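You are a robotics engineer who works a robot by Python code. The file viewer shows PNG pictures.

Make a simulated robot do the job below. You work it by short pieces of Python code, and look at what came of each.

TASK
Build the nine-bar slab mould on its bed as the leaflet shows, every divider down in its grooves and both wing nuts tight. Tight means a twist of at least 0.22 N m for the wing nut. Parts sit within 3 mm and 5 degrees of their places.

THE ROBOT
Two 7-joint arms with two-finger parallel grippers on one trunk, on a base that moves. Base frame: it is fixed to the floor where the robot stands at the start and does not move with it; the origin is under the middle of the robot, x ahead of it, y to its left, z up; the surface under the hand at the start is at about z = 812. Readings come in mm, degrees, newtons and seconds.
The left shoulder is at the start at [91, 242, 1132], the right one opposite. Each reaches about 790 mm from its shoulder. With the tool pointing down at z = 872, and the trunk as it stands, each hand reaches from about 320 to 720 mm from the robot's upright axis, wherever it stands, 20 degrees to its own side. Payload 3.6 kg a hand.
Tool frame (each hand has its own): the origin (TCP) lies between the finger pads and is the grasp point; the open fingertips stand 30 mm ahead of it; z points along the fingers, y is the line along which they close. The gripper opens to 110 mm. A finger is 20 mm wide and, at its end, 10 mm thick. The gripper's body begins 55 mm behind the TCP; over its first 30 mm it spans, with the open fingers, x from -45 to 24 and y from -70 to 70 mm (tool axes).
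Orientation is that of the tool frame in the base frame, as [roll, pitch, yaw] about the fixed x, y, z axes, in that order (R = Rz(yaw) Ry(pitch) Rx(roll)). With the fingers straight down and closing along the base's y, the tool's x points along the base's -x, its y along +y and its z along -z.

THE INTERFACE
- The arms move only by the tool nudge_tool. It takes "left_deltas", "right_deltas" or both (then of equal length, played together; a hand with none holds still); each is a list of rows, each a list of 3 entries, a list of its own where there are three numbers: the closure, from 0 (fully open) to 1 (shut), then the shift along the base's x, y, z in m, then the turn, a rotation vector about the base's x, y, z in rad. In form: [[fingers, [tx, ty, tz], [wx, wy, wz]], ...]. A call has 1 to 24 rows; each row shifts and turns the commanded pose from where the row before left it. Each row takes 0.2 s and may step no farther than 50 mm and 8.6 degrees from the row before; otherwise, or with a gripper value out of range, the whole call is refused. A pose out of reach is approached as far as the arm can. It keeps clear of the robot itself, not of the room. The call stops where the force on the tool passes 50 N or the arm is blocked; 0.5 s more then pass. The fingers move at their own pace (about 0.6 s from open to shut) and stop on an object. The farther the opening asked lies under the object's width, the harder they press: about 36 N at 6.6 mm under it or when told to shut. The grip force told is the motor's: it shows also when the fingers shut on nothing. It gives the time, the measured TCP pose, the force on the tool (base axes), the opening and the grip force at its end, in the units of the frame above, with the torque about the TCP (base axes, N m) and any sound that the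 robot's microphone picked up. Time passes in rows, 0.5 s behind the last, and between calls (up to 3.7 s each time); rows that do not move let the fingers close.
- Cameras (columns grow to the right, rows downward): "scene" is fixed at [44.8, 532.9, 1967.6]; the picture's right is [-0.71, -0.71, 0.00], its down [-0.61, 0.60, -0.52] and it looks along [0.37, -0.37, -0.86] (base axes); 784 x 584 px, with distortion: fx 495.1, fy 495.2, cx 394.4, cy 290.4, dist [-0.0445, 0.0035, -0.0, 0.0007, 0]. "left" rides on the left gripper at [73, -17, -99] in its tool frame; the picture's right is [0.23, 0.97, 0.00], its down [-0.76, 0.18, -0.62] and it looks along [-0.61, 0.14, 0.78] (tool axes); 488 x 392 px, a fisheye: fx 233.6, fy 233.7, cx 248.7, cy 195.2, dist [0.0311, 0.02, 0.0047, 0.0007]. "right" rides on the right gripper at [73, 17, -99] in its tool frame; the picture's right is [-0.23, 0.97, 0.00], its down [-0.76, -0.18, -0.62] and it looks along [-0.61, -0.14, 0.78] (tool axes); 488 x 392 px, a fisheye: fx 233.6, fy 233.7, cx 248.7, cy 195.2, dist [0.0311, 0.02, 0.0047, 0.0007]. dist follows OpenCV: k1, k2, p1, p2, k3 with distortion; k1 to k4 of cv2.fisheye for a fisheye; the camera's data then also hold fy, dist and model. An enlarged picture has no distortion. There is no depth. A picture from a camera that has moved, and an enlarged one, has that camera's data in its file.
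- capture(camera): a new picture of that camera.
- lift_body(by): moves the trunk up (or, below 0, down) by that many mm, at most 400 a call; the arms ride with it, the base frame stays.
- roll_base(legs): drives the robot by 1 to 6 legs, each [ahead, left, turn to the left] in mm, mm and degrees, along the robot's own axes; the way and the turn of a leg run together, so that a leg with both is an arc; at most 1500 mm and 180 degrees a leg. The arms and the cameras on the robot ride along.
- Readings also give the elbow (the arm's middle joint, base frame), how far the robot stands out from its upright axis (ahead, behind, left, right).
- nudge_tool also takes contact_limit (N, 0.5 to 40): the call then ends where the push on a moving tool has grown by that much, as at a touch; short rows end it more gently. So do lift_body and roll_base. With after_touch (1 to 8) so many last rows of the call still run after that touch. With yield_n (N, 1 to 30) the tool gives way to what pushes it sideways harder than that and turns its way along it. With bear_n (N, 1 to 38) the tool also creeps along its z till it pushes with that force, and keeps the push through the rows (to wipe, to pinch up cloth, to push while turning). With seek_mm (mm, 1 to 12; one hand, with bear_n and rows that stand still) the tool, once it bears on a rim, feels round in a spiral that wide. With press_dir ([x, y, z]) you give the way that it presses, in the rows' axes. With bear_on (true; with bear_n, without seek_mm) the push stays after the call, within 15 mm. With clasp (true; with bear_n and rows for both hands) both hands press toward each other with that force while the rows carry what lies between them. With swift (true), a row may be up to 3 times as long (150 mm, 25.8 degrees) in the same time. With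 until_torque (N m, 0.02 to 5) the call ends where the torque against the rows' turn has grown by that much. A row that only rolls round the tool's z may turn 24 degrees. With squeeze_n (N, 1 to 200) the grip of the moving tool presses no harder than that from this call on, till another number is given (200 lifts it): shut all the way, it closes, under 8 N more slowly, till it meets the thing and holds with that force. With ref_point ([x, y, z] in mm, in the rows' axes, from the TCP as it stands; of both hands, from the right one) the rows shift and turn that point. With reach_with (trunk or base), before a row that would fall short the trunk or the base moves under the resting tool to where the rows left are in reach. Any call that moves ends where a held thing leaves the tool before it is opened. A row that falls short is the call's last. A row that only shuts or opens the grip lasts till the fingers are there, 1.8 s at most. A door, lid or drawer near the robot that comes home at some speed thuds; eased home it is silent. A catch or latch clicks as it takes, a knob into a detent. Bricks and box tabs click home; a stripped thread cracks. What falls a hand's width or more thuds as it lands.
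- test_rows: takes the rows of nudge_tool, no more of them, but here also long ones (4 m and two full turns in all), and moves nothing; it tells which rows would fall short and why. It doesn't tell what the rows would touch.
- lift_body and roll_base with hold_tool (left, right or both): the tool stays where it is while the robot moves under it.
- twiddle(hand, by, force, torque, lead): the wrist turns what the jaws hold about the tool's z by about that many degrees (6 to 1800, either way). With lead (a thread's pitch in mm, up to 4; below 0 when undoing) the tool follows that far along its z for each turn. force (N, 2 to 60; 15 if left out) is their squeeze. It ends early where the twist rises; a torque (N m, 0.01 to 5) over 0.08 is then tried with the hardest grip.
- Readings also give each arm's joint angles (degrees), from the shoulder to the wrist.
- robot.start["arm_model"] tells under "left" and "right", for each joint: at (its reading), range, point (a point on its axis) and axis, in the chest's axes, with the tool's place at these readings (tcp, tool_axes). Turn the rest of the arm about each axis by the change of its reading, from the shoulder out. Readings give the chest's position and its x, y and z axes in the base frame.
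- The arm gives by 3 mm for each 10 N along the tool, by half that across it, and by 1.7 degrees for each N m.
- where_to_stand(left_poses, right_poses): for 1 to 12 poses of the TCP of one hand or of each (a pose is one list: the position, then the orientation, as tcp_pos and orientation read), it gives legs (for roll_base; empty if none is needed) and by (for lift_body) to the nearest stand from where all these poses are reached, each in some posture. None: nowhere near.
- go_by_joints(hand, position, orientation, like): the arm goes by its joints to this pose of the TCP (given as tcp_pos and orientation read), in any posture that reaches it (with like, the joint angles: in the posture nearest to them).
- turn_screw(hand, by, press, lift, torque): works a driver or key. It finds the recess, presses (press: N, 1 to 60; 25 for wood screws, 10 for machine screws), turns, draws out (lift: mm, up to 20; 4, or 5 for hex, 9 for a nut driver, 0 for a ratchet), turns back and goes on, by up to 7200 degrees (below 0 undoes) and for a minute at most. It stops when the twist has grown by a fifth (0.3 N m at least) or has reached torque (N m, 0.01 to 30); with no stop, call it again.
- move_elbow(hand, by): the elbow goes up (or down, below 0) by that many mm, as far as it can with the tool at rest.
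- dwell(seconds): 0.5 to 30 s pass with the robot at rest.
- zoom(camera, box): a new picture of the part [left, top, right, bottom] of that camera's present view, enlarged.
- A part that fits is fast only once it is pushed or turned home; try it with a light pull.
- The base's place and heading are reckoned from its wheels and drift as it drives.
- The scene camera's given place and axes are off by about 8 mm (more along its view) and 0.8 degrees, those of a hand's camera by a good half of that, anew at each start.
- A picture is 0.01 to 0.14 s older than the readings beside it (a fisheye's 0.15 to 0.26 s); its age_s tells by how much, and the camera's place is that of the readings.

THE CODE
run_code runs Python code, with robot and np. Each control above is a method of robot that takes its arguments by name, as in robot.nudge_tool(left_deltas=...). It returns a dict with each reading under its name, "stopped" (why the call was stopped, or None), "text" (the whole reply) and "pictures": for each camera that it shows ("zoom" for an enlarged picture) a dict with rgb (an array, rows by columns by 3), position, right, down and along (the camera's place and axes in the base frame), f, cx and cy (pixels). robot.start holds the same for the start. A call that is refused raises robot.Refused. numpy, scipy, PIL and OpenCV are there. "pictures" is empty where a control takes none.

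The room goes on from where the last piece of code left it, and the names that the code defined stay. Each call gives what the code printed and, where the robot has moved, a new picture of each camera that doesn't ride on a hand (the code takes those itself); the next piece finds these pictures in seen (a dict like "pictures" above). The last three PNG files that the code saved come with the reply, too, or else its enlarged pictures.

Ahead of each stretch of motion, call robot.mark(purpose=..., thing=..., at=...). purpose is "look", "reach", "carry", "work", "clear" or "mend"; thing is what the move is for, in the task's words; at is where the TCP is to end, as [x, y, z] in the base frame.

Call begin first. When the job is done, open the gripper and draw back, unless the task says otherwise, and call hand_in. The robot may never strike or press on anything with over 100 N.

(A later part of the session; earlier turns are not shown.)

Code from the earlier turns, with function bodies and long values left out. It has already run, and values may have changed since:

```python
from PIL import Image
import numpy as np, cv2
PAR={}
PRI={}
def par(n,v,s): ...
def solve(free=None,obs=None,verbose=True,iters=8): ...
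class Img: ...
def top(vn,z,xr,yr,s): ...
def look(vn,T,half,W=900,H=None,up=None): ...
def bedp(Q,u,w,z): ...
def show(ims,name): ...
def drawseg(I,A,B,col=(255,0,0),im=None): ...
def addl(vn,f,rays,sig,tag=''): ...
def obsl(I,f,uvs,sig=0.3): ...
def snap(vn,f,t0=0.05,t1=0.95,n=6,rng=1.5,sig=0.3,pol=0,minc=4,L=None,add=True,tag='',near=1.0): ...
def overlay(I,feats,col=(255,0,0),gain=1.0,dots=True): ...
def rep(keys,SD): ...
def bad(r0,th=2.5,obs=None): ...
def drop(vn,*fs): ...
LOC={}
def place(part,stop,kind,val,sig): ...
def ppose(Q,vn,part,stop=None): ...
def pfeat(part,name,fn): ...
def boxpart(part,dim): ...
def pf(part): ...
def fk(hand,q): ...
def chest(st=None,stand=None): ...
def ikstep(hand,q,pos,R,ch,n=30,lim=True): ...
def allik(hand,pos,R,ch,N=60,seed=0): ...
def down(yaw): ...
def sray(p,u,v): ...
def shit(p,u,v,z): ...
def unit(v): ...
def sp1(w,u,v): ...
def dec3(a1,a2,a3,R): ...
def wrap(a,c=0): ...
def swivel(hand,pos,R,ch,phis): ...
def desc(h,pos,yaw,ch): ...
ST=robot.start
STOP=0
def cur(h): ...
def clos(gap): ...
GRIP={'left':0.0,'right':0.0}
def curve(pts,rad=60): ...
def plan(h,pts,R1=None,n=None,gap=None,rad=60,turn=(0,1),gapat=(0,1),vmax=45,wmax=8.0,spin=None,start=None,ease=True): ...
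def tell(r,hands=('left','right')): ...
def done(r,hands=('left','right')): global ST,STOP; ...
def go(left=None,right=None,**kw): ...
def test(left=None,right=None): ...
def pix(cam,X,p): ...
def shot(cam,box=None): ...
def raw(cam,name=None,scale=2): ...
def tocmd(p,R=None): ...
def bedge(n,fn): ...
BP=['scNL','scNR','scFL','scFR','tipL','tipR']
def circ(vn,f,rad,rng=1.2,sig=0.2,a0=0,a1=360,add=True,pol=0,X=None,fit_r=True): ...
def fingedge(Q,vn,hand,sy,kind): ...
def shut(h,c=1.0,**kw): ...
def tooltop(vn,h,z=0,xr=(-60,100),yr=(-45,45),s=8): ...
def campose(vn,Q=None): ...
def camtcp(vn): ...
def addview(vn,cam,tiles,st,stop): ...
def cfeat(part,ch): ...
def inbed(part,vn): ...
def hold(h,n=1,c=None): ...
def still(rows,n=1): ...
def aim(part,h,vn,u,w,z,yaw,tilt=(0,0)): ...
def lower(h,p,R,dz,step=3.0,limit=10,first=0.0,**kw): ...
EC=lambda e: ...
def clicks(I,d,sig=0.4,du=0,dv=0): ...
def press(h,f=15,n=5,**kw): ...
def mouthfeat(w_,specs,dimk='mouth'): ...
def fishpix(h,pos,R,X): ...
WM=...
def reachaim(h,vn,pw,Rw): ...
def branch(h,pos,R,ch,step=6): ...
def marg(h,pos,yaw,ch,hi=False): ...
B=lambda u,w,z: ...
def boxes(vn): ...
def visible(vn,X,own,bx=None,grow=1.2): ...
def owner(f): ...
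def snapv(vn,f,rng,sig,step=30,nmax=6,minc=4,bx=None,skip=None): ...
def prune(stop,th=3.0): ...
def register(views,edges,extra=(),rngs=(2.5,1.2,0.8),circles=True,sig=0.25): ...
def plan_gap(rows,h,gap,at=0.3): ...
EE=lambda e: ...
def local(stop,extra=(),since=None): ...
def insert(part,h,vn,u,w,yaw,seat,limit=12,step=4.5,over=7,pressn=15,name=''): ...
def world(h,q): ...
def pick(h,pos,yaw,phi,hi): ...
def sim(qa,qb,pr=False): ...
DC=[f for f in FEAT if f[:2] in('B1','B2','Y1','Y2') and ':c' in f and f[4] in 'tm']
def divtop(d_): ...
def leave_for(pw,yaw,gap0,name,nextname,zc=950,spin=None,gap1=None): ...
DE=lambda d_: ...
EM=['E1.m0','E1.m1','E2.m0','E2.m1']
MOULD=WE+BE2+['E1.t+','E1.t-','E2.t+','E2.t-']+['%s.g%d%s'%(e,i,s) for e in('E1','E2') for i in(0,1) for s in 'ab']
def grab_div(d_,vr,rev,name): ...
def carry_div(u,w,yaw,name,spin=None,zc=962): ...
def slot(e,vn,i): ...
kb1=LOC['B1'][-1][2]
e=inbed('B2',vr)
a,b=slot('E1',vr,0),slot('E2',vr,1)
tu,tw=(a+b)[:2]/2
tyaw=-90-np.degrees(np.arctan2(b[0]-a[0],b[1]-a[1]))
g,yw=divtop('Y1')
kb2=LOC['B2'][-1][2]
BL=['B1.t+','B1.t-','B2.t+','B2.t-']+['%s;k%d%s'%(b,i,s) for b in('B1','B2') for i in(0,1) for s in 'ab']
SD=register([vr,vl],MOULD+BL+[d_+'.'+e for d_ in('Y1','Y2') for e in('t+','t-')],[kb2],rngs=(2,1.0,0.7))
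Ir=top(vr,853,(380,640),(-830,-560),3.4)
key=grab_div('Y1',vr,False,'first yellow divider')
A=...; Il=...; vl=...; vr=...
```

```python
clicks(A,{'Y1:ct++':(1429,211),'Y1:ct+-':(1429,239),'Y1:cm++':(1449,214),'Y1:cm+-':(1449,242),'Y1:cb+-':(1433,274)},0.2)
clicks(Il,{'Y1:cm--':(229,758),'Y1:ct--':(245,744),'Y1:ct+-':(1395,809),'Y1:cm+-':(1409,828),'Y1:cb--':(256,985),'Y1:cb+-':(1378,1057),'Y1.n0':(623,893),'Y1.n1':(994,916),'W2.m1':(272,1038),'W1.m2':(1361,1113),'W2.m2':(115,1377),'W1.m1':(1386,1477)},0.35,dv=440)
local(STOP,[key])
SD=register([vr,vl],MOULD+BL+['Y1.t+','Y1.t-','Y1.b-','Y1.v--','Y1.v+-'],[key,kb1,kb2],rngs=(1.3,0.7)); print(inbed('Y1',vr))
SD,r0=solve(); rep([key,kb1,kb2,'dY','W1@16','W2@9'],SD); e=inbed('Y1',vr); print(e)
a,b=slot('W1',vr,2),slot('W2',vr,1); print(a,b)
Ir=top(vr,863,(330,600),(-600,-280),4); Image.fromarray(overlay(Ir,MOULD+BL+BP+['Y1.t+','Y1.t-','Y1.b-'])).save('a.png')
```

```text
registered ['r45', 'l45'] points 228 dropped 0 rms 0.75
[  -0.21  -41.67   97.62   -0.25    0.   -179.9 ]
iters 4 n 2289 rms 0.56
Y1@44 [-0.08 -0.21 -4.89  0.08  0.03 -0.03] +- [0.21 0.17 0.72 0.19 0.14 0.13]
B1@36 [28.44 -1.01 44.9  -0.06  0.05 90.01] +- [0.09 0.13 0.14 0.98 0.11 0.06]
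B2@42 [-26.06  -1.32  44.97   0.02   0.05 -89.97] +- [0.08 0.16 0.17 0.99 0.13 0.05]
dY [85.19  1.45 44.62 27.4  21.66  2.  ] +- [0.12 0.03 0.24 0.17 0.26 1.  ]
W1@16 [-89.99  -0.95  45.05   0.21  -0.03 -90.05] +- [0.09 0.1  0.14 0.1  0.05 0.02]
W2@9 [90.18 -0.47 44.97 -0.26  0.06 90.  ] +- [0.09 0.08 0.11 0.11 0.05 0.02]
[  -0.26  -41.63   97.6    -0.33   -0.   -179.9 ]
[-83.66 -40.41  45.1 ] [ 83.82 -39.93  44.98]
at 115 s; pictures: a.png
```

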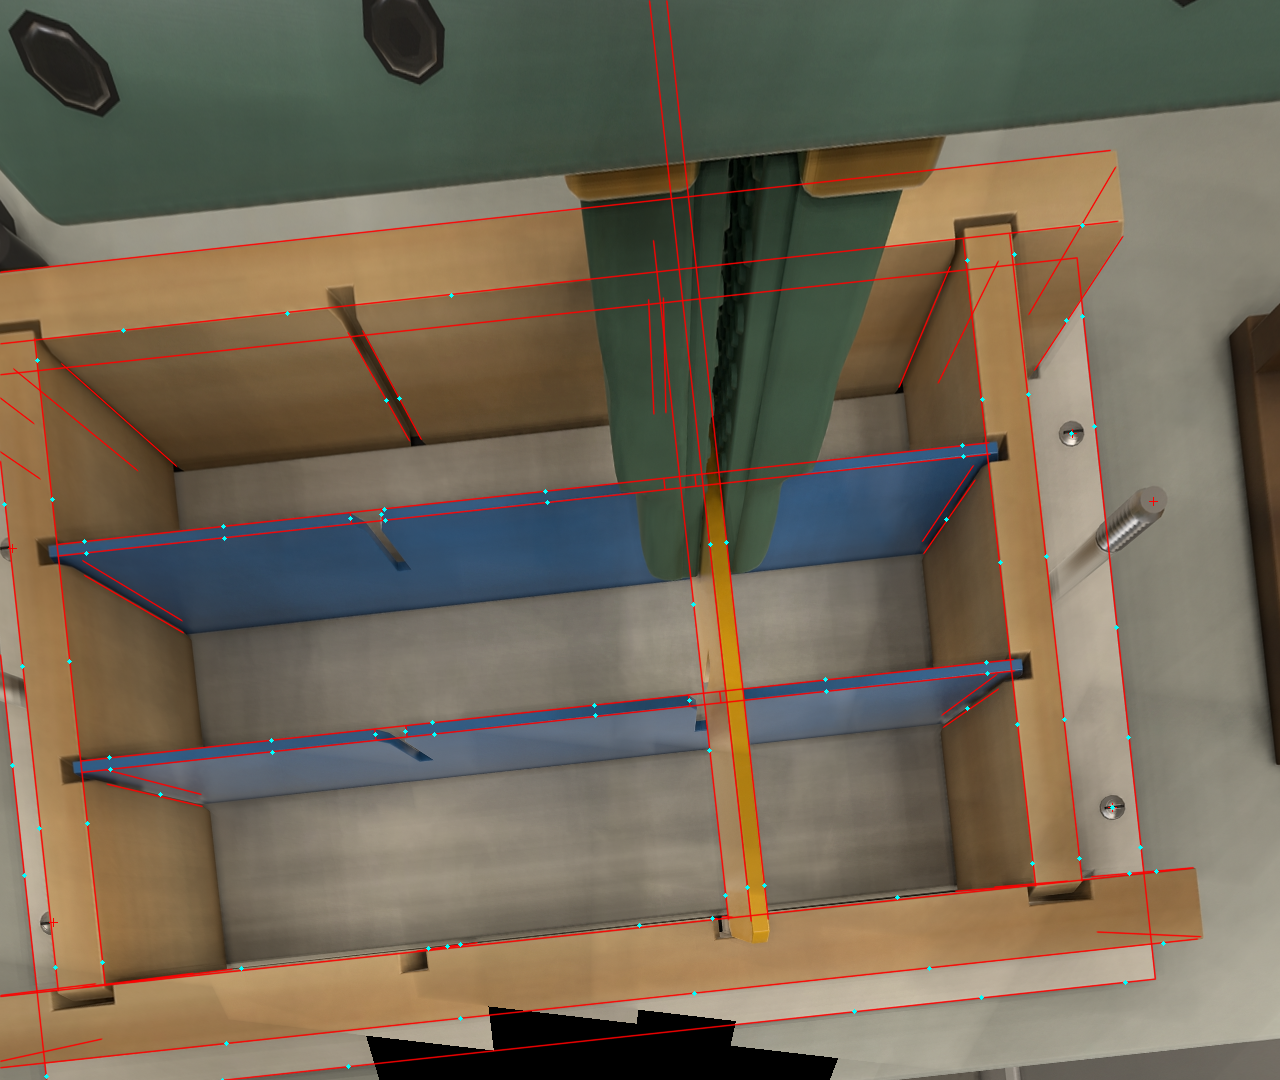

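```python
insert('Y1','right',vr,0.4,-40.3,180.16,44.7,limit=10,pressn=12,name='first yellow divider')
vl=shot('left',(0,0,200,260)); Il=look(vl,bedp(PAR,0,-20,30),130,1100,900); Image.fromarray(overlay(Il,[],gain=1.2)).save('a.png')
```

```text
t 118.7 stopped: stopped in row 14 (right hand): the force on the tool changed by as much as was asked; the commanded pose now lies on the row's line, as far along as the tool got
  right [453.9, -451.0, 868.0] [179.9, -0.1, -173.6] F [-3.1, -1.2, 1.7] T [0.01, -0.04, 0.01] gap 2.0 grip 35.8 
     q [95.7, 58.1, -99.6, 129.3, 108.1, -96.9, 100.0] elbow [364.1, -718.7, 1111.2]
  * right joints allow a turn about the tool's z of [70.0, -280.0]
  * stopped in row 14 (right hand) the force on the tool changed by as much as was asked; the commanded pose now lies on the row's line, as far along as the tool got
  chest [115.4, -248.3, 1137.1] base [45.8, -251.1, 4.7]
  went down 51.9
top now about 45.7 seat 44.7
t 119.7 stopped: None
  right [453.9, -450.9, 867.9] [179.9, -0.1, -173.6] F [-2.9, -1.9, 12.5] T [-0.08, 0.08, -0.01] gap 2.0 grip 35.7 
     q [95.7, 58.0, -99.6, 129.2, 108.1, -96.9, 99.9] elbow [364.1, -718.7, 1111.2]
  * left_mean force [-0.17, 0.0, -0.11]
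  * right_mean force [-2.23, -1.61, 9.91]
  * right joints allow a turn about the tool's z of [70.0, -280.0]
  chest [116.0, -246.7, 1138.9] base [45.8, -251.2, 4.7]
  sank 0.1
at 120 s; pictures: scene, a.png
```

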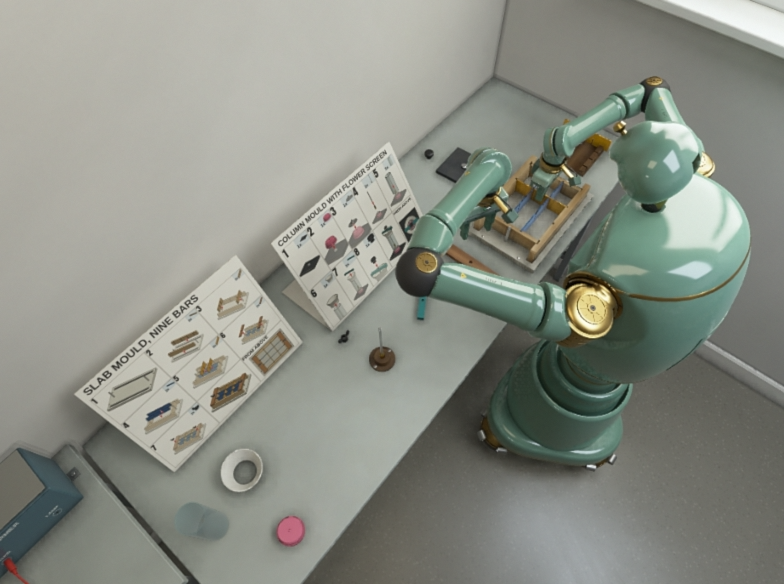

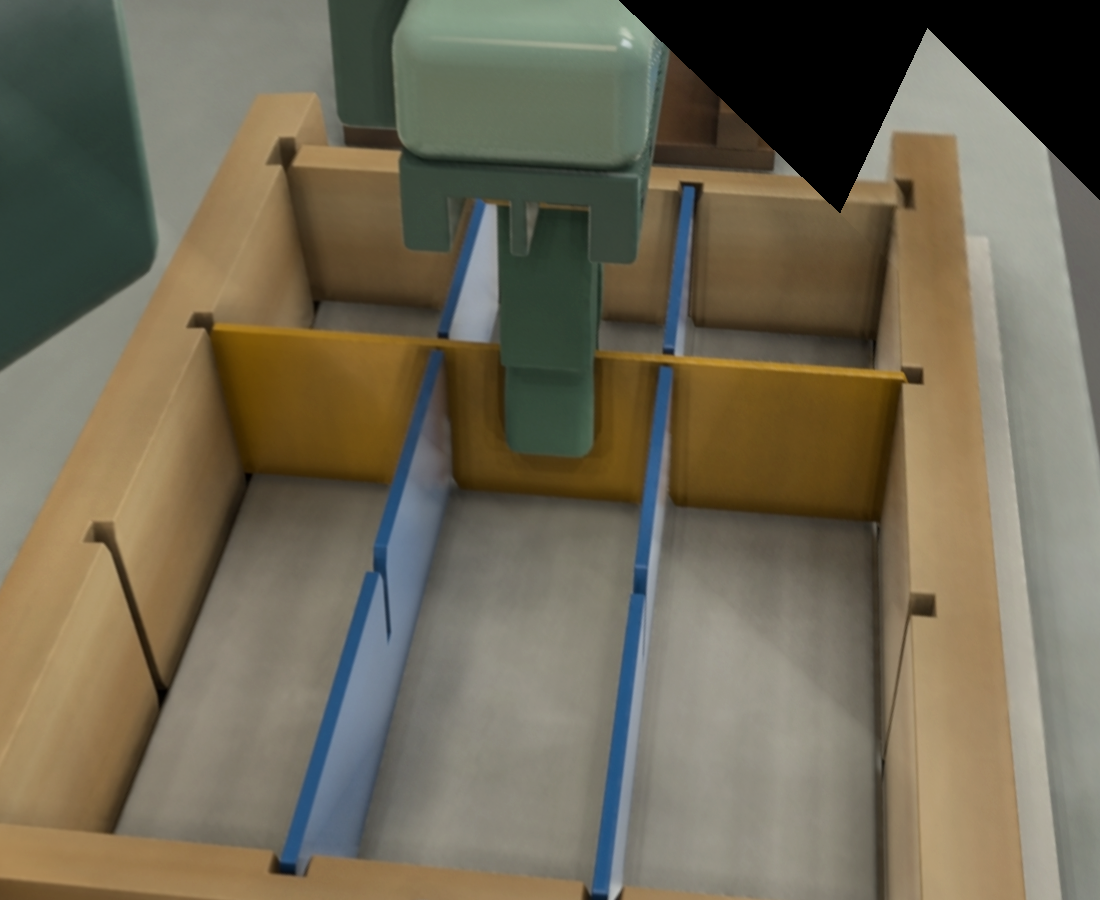

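```python
g,yw=divtop('Y2')
ok=leave_for(g+[0,0,50],yw,20,'first yellow divider','second yellow divider',zc=940); print(ST['stands out'])
place('Y1',STOP-1,'bed',[0.4,-40.3,44.7,0,0,180.16],[1,0.8,0.5,1,.2,.2]); ky1=LOC['Y1'][-1][2]
vr=shot('right')
Ir=top(vr,853,(380,640),(-880,-560),3.4)
Image.fromarray(overlay(Ir,['Y2.t+','Y2.t-']+DC+BP)).save('a.png')
```

```text
t 121.3 stopped: None
  right [453.8, -451.0, 868.1] [179.8, -0.1, -173.6] F [-0.8, -0.3, -0.4] T [0.02, 0.0, 0.0] gap 20.1 grip 0.1 
     q [95.7, 58.2, -99.6, 129.5, 108.1, -96.9, 100.1] elbow [359.3, -721.8, 1111.0]
  * left_mean force [0.12, -0.17, 0.17]
  * right_mean force [-0.61, -0.04, 0.3]
  * right joints allow a turn about the tool's z of [70.0, -280.0]
  chest [116.7, -247.3, 1136.9] base [45.8, -251.1, 4.7]
test: every row is in reach
t 124.6 stopped: None
  right [513.2, -792.1, 901.8] [-179.7, 0.1, -173.9] F [-0.1, -0.3, -1.1] T [-0.03, 0.01, 0.02] gap 20.1 grip 0.1 
     q [95.2, 86.9, -91.1, 88.5, 120.1, -99.5, 30.7] elbow [225.8, -791.1, 1128.2]
  * left_mean force [-0.16, 0.07, 0.12]
  * right_mean force [0.37, 0.08, 0.0]
  * right joints allow a turn about the tool's z of [140.0, -200.0]
  chest [116.7, -247.5, 1137.0] base [45.8, -251.2, 4.7]
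[479.0, 293.0, 455.0, 631.0]
at 125 s; pictures: scene, a.png
```

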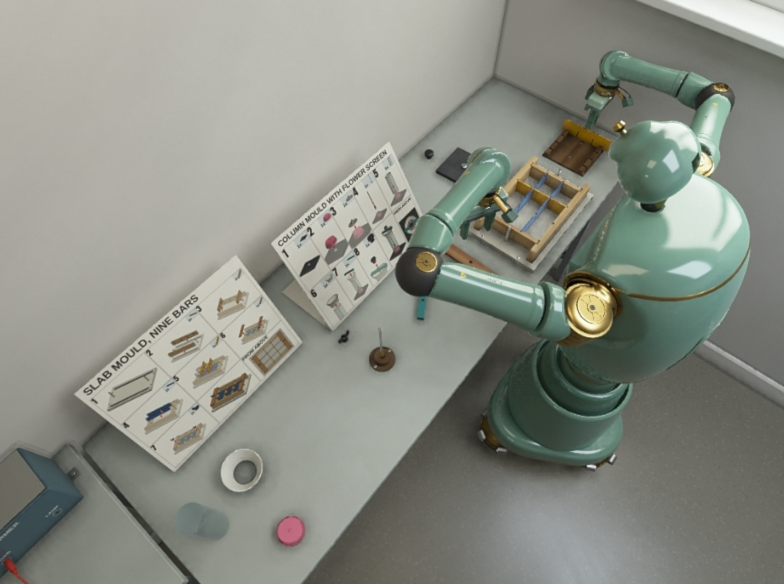

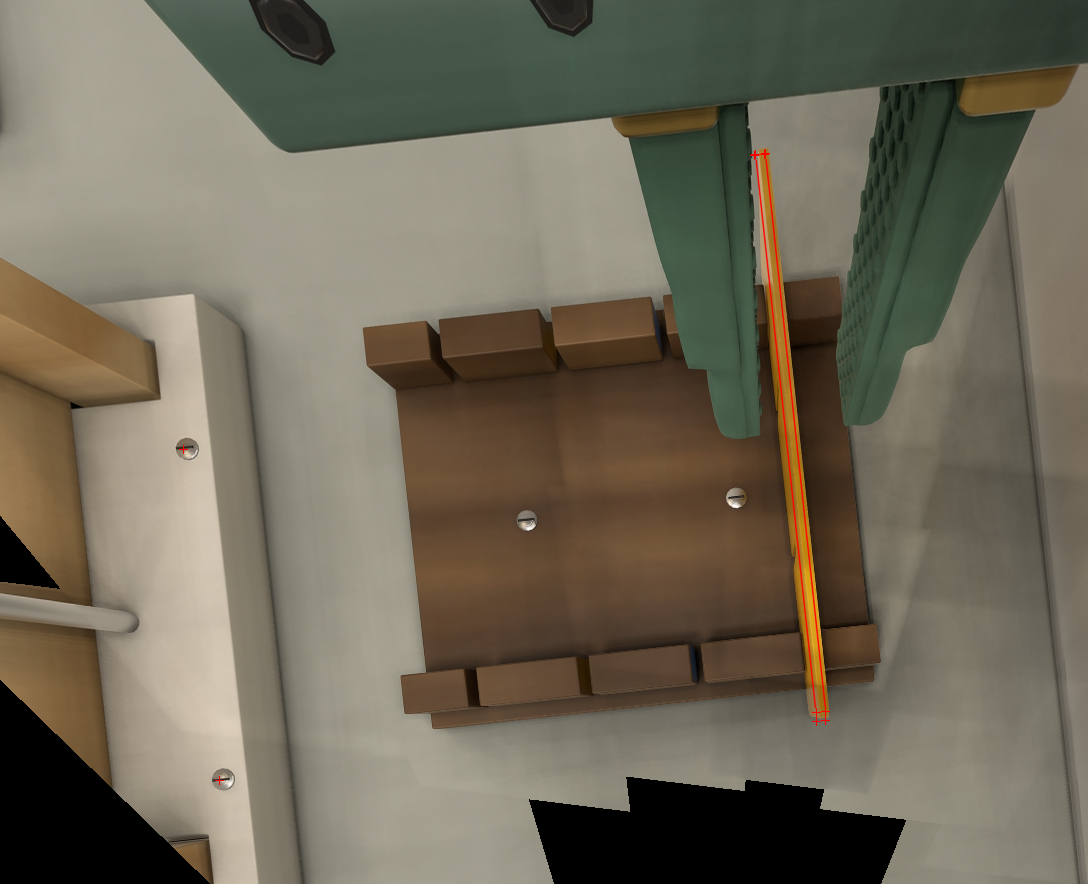

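```python
clicks(Ir,{'scFR':(187,449),'scNR':(223,779),'Y2:ct-+':(769,150),'Y2:ct--':(759,151)},0.4); obsl(Ir,'Y2.t+',[(775,200),(803,450),(829,700)],0.25)
local(STOP)
key=grab_div('Y2',vr,False,'second yellow divider')
if carry_div(0.2,38.8,180,'second yellow divider',zc=950):
    vr=shot('right'); vl=shot('left',(0,0,200,260))
    A=tooltop(vr,'right',-4,xr=(-60,100),yr=(-22,22),s=10); Il=look(vl,bedp(PAR,0,39,60),120,1600,1100)
    Image.fromarray(np.vstack([overlay(A,DE('Y2')+EC('Y2')+['Y2.b+','Y2.b-']),overlay(Il,EC('Y2')+['Y2.b-','Y2.t-','Y2.n0','Y2.n1']+EM+WM+BP,gain=1.2)])).save('a.png')
```

```text
t 126.2 stopped: None
  right [513.5, -791.3, 857.0] [-179.9, -0.1, -173.8] F [0.3, 0.5, -0.2] T [0.02, 0.0, 0.01] gap 2.1 grip 36.1 
     q [90.0, 85.2, -93.3, 86.5, 116.3, -90.0, 26.3] elbow [231.2, -790.7, 1122.5]
  * left_mean force [-0.11, 0.04, 0.04]
  * right_mean force [0.29, 0.2, -0.05]
  * right joints allow a turn about the tool's z of [140.0, -190.0]
  chest [116.7, -247.5, 1136.9] base [45.8, -251.1, 4.7]
test: every row is in reach
t 129.5 stopped: None
  right [442.9, -372.2, 921.9] [180.0, -0.1, -173.9] F [-0.3, -0.5, 0.3] T [-0.04, 0.02, -0.02] gap 2.1 grip 35.6 
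     q [106.0, 43.1, -99.0, 129.3, 119.7, -100.1, 115.3] elbow [415.4, -656.8, 1146.0]
  * left_mean force [-0.01, 0.52, -0.27]
  * right_mean force [-0.01, 0.26, -0.53]
  * right joints allow a turn about the tool's z of [80.0, -320.0]
  chest [117.3, -246.3, 1133.9] base [45.8, -251.2, 4.7]
at 130 s; pictures: scene, a.png
```

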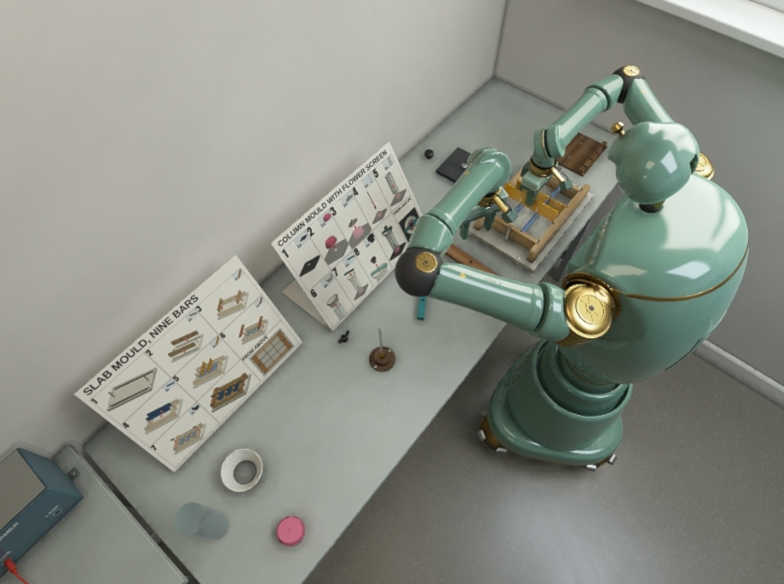

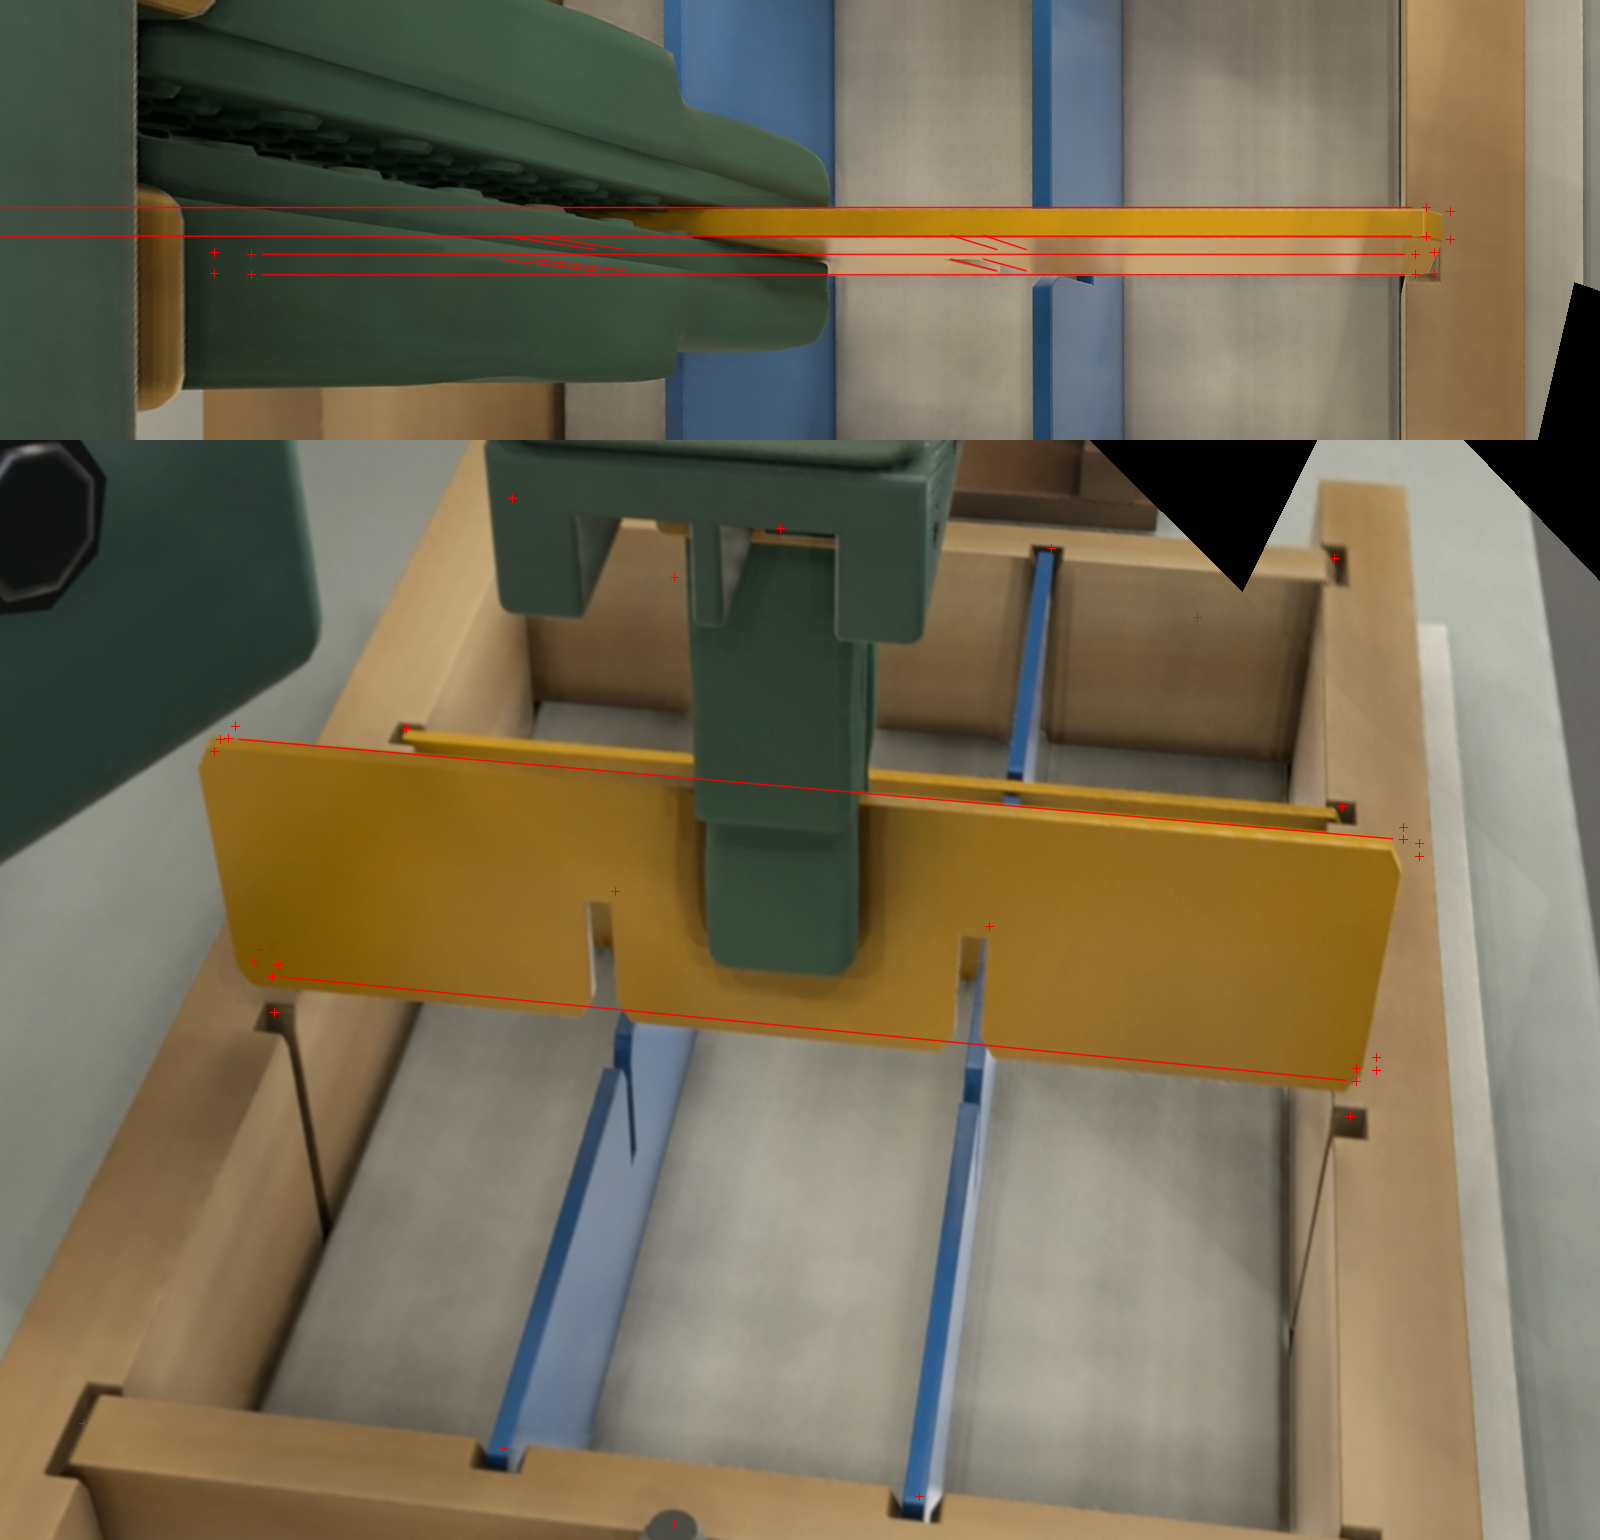

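```python
clicks(A,{'Y2:ct++':(1423,209),'Y2:ct+-':(1423,238),'Y2:cm++':(1443,213),'Y2:cm+-':(1443,241),'Y2:cb+-':(1429,273)},0.2)
clicks(Il,{'Y2:cm--':(198,765),'Y2:ct--':(213,750),'Y2:ct+-':(1385,851),'Y2:cm+-':(1401,872),'Y2:cb--':(240,970),'Y2:cb+-':(1360,1077),'Y2.n0':(599,903),'Y2.n1':(972,937),'W2.m2':(274,1018),'W1.m1':(1350,1123),'W2.m1':(406,733),'W1.m2':(1342,812),'E2.m0':(501,1456),'E2.m1':(916,1507)},0.35,dv=440)
PRI['n_%d_right'%STOP]=(np.zeros(6),np.array([2,2,2,.25,.25,.25]))
local(STOP,[key])
SD=register([vr,vl],MOULD+BL+['Y1.t+','Y1.t-','Y2.t+','Y2.t-','Y2.b-','Y2.v--','Y2.v+-'],[key,ky1],rngs=(1.5,1.0,0.7)); print(inbed('Y2',vr))
rep([key,ky1,'n_%d_right'%STOP,'n_%d_left'%STOP],SD); e=inbed('Y2',vr)
a,b=slot('W1',vr,1),slot('W2',vr,2); print(a,b)
Ir=top(vr,863,(330,600),(-560,-240),4); Image.fromarray(overlay(Ir,MOULD+BL+BP+['Y2.t+','Y2.t-','Y2.b-','Y1.t+','Y1.t-'])).save('a.png')
```

```text
registered ['r51', 'l51'] points 221 dropped 0 rms 0.77
[  1.72  40.01  98.51   0.03  -0.15 179.91]
Y2@50 [-0.69 -0.26 -4.39  0.17  0.26  0.03] +- [0.09 0.15 0.22 0.16 0.13 0.11]
Y1@48 [  0.4  -40.13  44.83  -0.09  -0.04 180.26] +- [1.   0.24 0.31 0.98 0.16 0.12]
n_51_right [ 1.3   0.49 -0.99  0.09  0.32 -0.01] +- [0.09 0.12 0.08 0.04 0.06 0.02]
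n_51_left [-0.17 -0.46  0.32 -0.09 -0.    0.07] +- [0.27 0.17 0.33 0.06 0.06 0.03]
[-83.59  38.5   45.05] [83.82 38.98 44.9 ]
at 130 s; pictures: a.png
```

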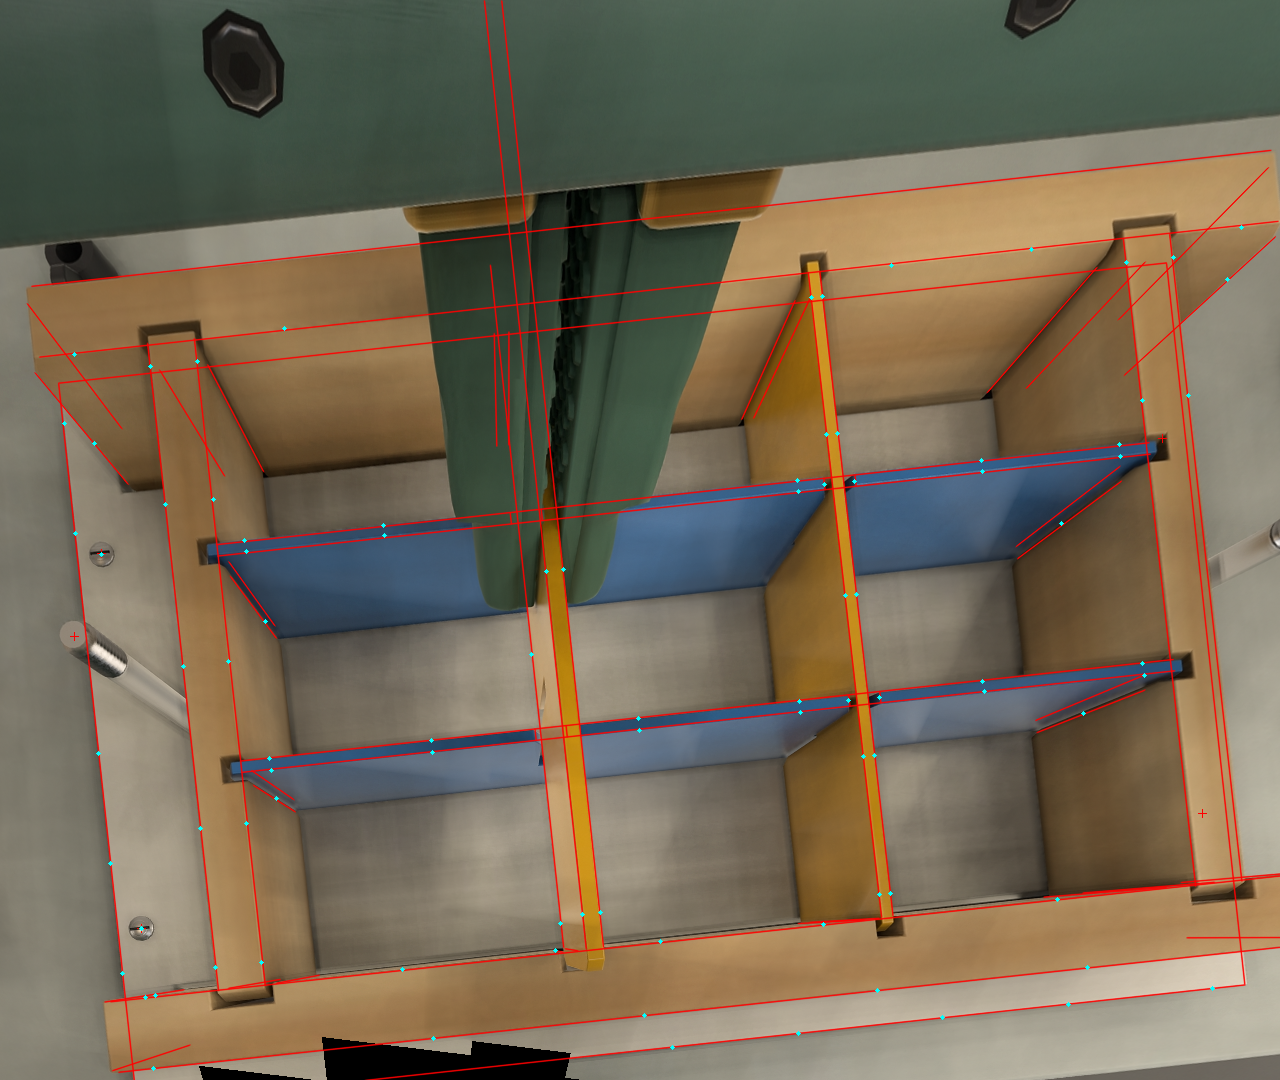

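```python
insert('Y2','right',vr,0.2,38.65,180.16,44.7,limit=10,pressn=12,name='second yellow divider')
vl=shot('left'); Il=look(vl,bedp(PAR,0,20,30),140,1000,900)
par('dC',[98,17.5,12],[4,2,2])
for c_ in('C1','C2'):
    boxpart(c_,'dC'); pfeat(c_,'h',lambda d:[0,0,0])
    for nx,sx in(('+',1),('-',-1)):
        pfeat(c_,'e'+nx,lambda d,sx=sx:[[sx*d[0],-d[1]+1,0],[sx*d[0],d[1]-1,0]])
        for ny,sy in(('+',1),('-',-1)): pfeat(c_,'c'+nx+ny,lambda d,sx=sx,sy=sy:[sx*d[0],sy*d[1],0])
h1,h2=PAR['p_hole1'],PAR['p_hole2']; print(h1,h2,PAR['p_nutA'],PAR['p_nutB'],PAR['tz'])
place('C1',0,'table',[h1[0],h1[1],0,0,0,186],[3,3,.01,.01,.01,3]); place('C2',0,'table',[h2[0],h2[1],0,0,0,184.5],[3,3,.01,.01,.01,3])
CE=lambda c_:[c_+'.'+k for k in('t+','t-','e+','e-')]
Ic=top(vl,813,(290,620),(-260,0),2.7)
show([overlay(Il,[],gain=1.2),overlay(Ic,CE('C1')+CE('C2')+['C1.h','C2.h','nutB'],gain=1.2)],'a.png')
```

```text
t 133.2 stopped: stopped in row 15 (right hand): the force on the tool changed by as much as was asked; the commanded pose now lies on the row's line, as far along as the tool got
  right [443.3, -374.3, 868.7] [179.9, -0.2, -173.5] F [-0.2, 0.1, 2.2] T [0.01, 0.03, -0.1] gap 2.1 grip 35.6 
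     q [96.4, 42.9, -100.3, 127.5, 108.7, -97.7, 113.6] elbow [416.6, -656.4, 1107.0]
  * right joints allow a turn about the tool's z of [60.0, -310.0]
  * stopped in row 15 (right hand) the force on the tool changed by as much as was asked; the commanded pose now lies on the row's line, as far along as the tool got
  chest [116.7, -247.0, 1137.0] base [45.8, -251.2, 4.7]
  went down 53.2
top now about 45.3 seat 44.7
t 134.1 stopped: None
  right [443.2, -374.3, 868.7] [179.8, -0.2, -173.5] F [0.6, 1.3, 13.2] T [-0.01, 0.12, -0.16] gap 2.1 grip 35.6 
     q [96.3, 43.0, -100.3, 127.5, 108.6, -97.6, 113.5] elbow [415.7, -660.2, 1108.2]
  * left_mean force [0.06, 0.17, -0.35]
  * right_mean force [0.81, 0.99, 9.05]
  * right joints allow a turn about the tool's z of [60.0, -310.0]
  chest [116.2, -246.8, 1137.2] base [45.8, -251.1, 4.7]
  sank 0.0
[419.02 -76.08 812.28] [ 455.81 -148.47  812.45] [532.18 258.65 813.56] [ 591.3  -223.25  813.51] [800.82]
at 134 s; pictures: scene, a.png
```

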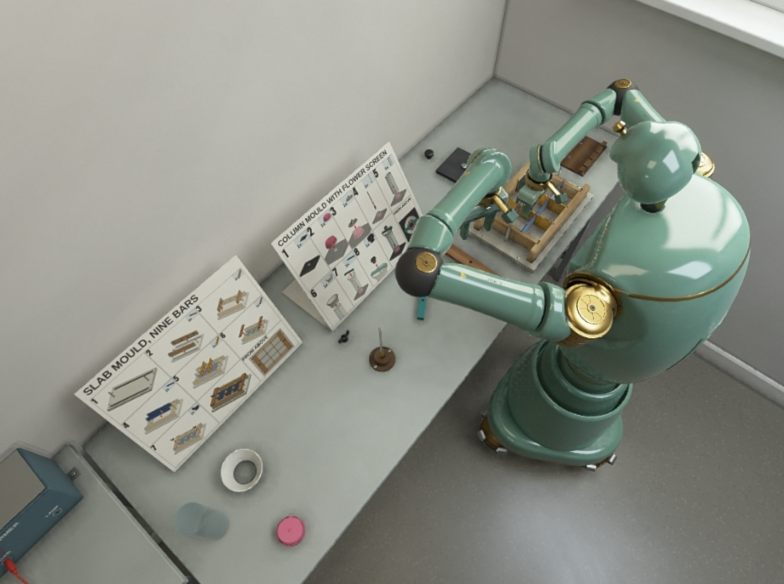

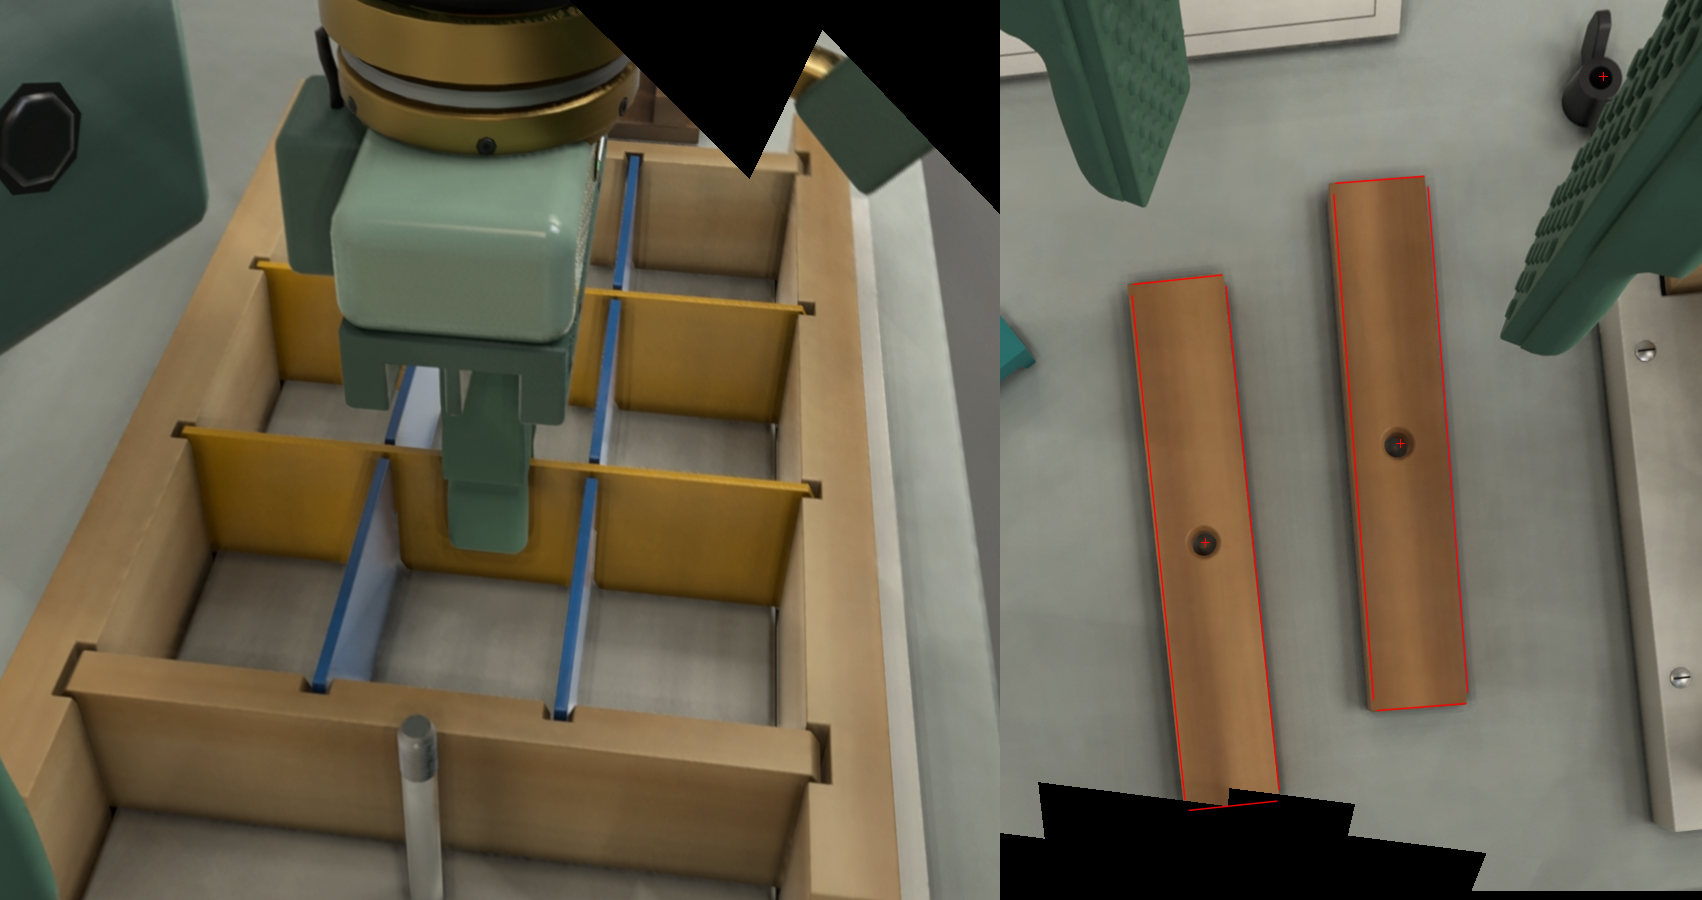

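```python
clicks(Ic,{'nutB':(1600,78),'scFL':(1645,351),'scNL':(1680,678)},0.35,du=1000)
SD=register([vl],MOULD+BL+['Y1.t+','Y1.t-']+CE('C1')+CE('C2'),['C1@0','C2@0','dC'],rngs=(1.5,0.8))
for vn in(vl,'l4','r0','r1','l0','s1','l17'):
    bx=boxes(vn)
    for c_ in('C1','C2'):
        for f in CE(c_): snapv(vn,f,1.2,0.3,nmax=3,bx=bx)
for vn in(vl,'l17'):
    for c_ in('C1','C2'): print(vn,c_,circ(vn,c_+'.h',6.2,rng=0.9,sig=0.25))
SD,r0=solve(); bad(r0,3); rep(['C1@0','C2@0','dC','tz','p_nutB','p_nutA','bedd'],SD)
ch=chest(ST)
for h,nm,pos,yaws in(('left','C1',[419,-76,833],(186,)),('left','studL',B(0,141.8,80),(186,)),('right','C2',[456,-148,833],(184.5,4.5)),('right','C2 up',[456,-148,930],(184.5,4.5)),('right','studR',B(0,-141.8,80),(186,6)),('right','nutB',[591,-223,833],(190,280,10)),('left','nutB',[591,-223,833],(190,100)),('left','nutA',[532,259,833],(10,100,190,280))):
    for yw in yaws: print(h,nm,yw,desc(h,np.array(pos,float),yw,ch))
```

```text
registered ['l53'] points 84 dropped 0 rms 0.81
l53 C1 [ 0.28 -0.08  6.13  0.04]
l53 C2 [ 0.66 -0.29  5.72  0.17]
l17 C1 [0.17 0.11 5.58 0.12]
l17 C2 [ 0.11 -0.11  5.71  0.11]
iters 4 n 2693 rms 0.58
  off: r20 W2.t- [ 0.82 -0.16 -0.19  0.37]
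  off: r22 W2.t- [0.79 0.75]
  off: r31 W2.t- [0.75]
  off: r39 E1.t+ [ 0.23 -0.82]
C1@0 [419.09 -75.95  -0.     0.    -0.   186.18] +- [0.66 0.63 0.01 0.01 0.01 0.1 ]
C2@0 [ 455.91 -148.29    0.     -0.     -0.    184.61] +- [0.65 0.63 0.01 0.01 0.01 0.09]
dC [98.64 17.91 11.27] +- [0.12 0.04 0.29]
tz [800.76] +- [0.79]
p_nutB [ 591.23 -223.13  813.28] +- [0.72 0.7  0.88]
p_nutA [532.15 258.63 813.52] +- [1.96 2.8  2.72]
bedd [115.78 177.68  89.89 161.67  10.69 169.84  59.98 141.82  64.78] +- [0.1  0.15 0.1  0.17 0.07 0.15 0.07 0.15 0.15]
left C1 186 phi 42..132 best 66 marg 19 q[ 112   34 -125  125  100  -72  112] el[ 374  171 1167]
left studL 186 phi 18..126 best 96 marg 28 q[  93    5  -90  104  118 -111  136] el[ 425   19 1086]
right C2 184.5 phi 30..144 best 102 marg 23 q[  83    1  -91   90  107 -108  124] el[ 448 -437 1036]
right C2 4.5 phi 30..144 best 102 marg 23 q[  83    1  -91   90  107 -108  -56] el[ 448 -437 1036]
right C2 up 184.5 phi 24..126 best 90 marg 23 q[ 100    1  -91   94  123 -108  127] el[ 464 -437 1126]
right C2 up 4.5 phi 24..126 best 90 marg 23 q[ 100    1  -91   94  123 -108  -53] el[ 464 -437 1126]
right studR 186 phi 30..120 best 48 marg 16 q[-25 129  12 127 114 -56  64] el[ 315 -714 1276]
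right studR 6 phi 30..120 best 48 marg 16 q[ -25  129   12  127  114  -56 -116] el[ 314 -714 1276]
right nutB 190 phi 30..144 best 96 marg 31 q[  88    8  -90   71  109 -101   89] el[ 459 -478 1060]
right nutB 280 phi 30..144 best 96 marg 31 q[  88    8  -90   71  109 -101   -1] el[ 459 -478 1060]
right nutB 10 phi 30..144 best 96 marg 31 q[  88    8  -90   71  109 -101  -91] el[ 459 -478 1060]
left nutB 190 phi 30..144 best 96 marg 26 q[  88    3  -91   66  109 -101  100] el[ 421    8 1061]
left nutB 100 phi 30..144 best 96 marg 26 q[  88    3  -91   66  109 -101   10] el[ 421    8 1061]
left nutA 10 phi 18..144 best 114 marg 45 q[  54   56  -37   78  103 -117 -127] el[ 243  254 1010]
left nutA 100 phi 18..144 best 102 marg 57 q[  64   61  -55   77  107 -107  -39] el[ 244  267 1042]
left nutA 190 phi 18..144 best 102 marg 57 q[  64   61  -55   77  107 -107   51] el[ 244  267 1042]
left nutA 280 phi 18..144 best 78 marg 37 q[  94   64 -101   77  116  -86  134] el[ 256  275 1108]
at 134 s; pictures: none, as the robot has not moved
```

```python
robot.mark(purpose='clear',thing='second yellow divider',at=[480,-455,985])
p,R=cur('right'); GRIP['right']=clos(20)
Rr=hold('right',2)+plan_gap(plan('right',[[p[0],p[1],950],[480,-455,989]],down(200),rad=45,turn=(0.3,1)),'right',54,0.6)
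go(right=Rr)
place('Y2',STOP,'bed',[0.2,38.65,44.7,0,0,180.16],[1,0.8,0.5,1,.2,.2]); ky2=LOC['Y2'][-1][2]
q=PAR['C1@0']; zc=PAR['tz'][0]
p1,R1=tocmd([q[0],q[1],zc+30+42],down(q[5]))
L=still(plan('left',[p1+[0,0,60],p1],R1,rad=50,turn=(0,0.7),vmax=35),2)
if test(L):
    robot.mark(purpose='reach',thing='first clamp bar',at=p1.round(1).tolist())
    go(L); vl=shot('left'); vr=shot('right')
    YL=['Y1.t+','Y1.t-','Y2.t+','Y2.t-']
    Ic=top(vl,812,(310,590),(-290,30),3); Ir=top(vr,863,(320,600),(-600,-230),2.7)
    show([overlay(Ic,CE('C1')+CE('C2')+['C1.h','C2.h']+BP,gain=1.2),overlay(Ir,BL+YL+BP)],'a.png')
```

```text
t 136.5 stopped: None
  right [479.6, -456.0, 984.9] [180.0, 0.2, -160.0] F [-0.1, -0.7, 0.2] T [0.01, 0.0, -0.02] gap 54.1 grip 0.0 
     q [111.5, 58.0, -93.7, 125.6, 132.9, -110.7, 87.9] elbow [364.7, -720.5, 1163.2]
  * right joints allow a turn about the tool's z of [110.0, -290.0]
  chest [116.9, -247.1, 1137.0] base [45.8, -251.1, 4.7]
test: every row is in reach
t 138.4 stopped: None
  left [419.2, -76.2, 872.4] [-179.9, -0.1, -174.2] F [0.0, 0.6, -0.6] T [-0.01, 0.01, 0.03] gap 54.9 grip 0.0 
     q [98.8, 41.8, -101.8, 127.6, 109.5, -96.3, 117.4] elbow [350.6, 198.9, 1113.9]
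  * left_mean force [0.43, 0.01, -0.15]
  * right_mean force [0.47, 0.53, -0.01]
  * left joints allow a turn about the tool's z of [320.0, -60.0]
  chest [116.3, -247.5, 1135.9] base [45.8, -251.1, 4.7]
at 138 s; pictures: scene, a.png
```

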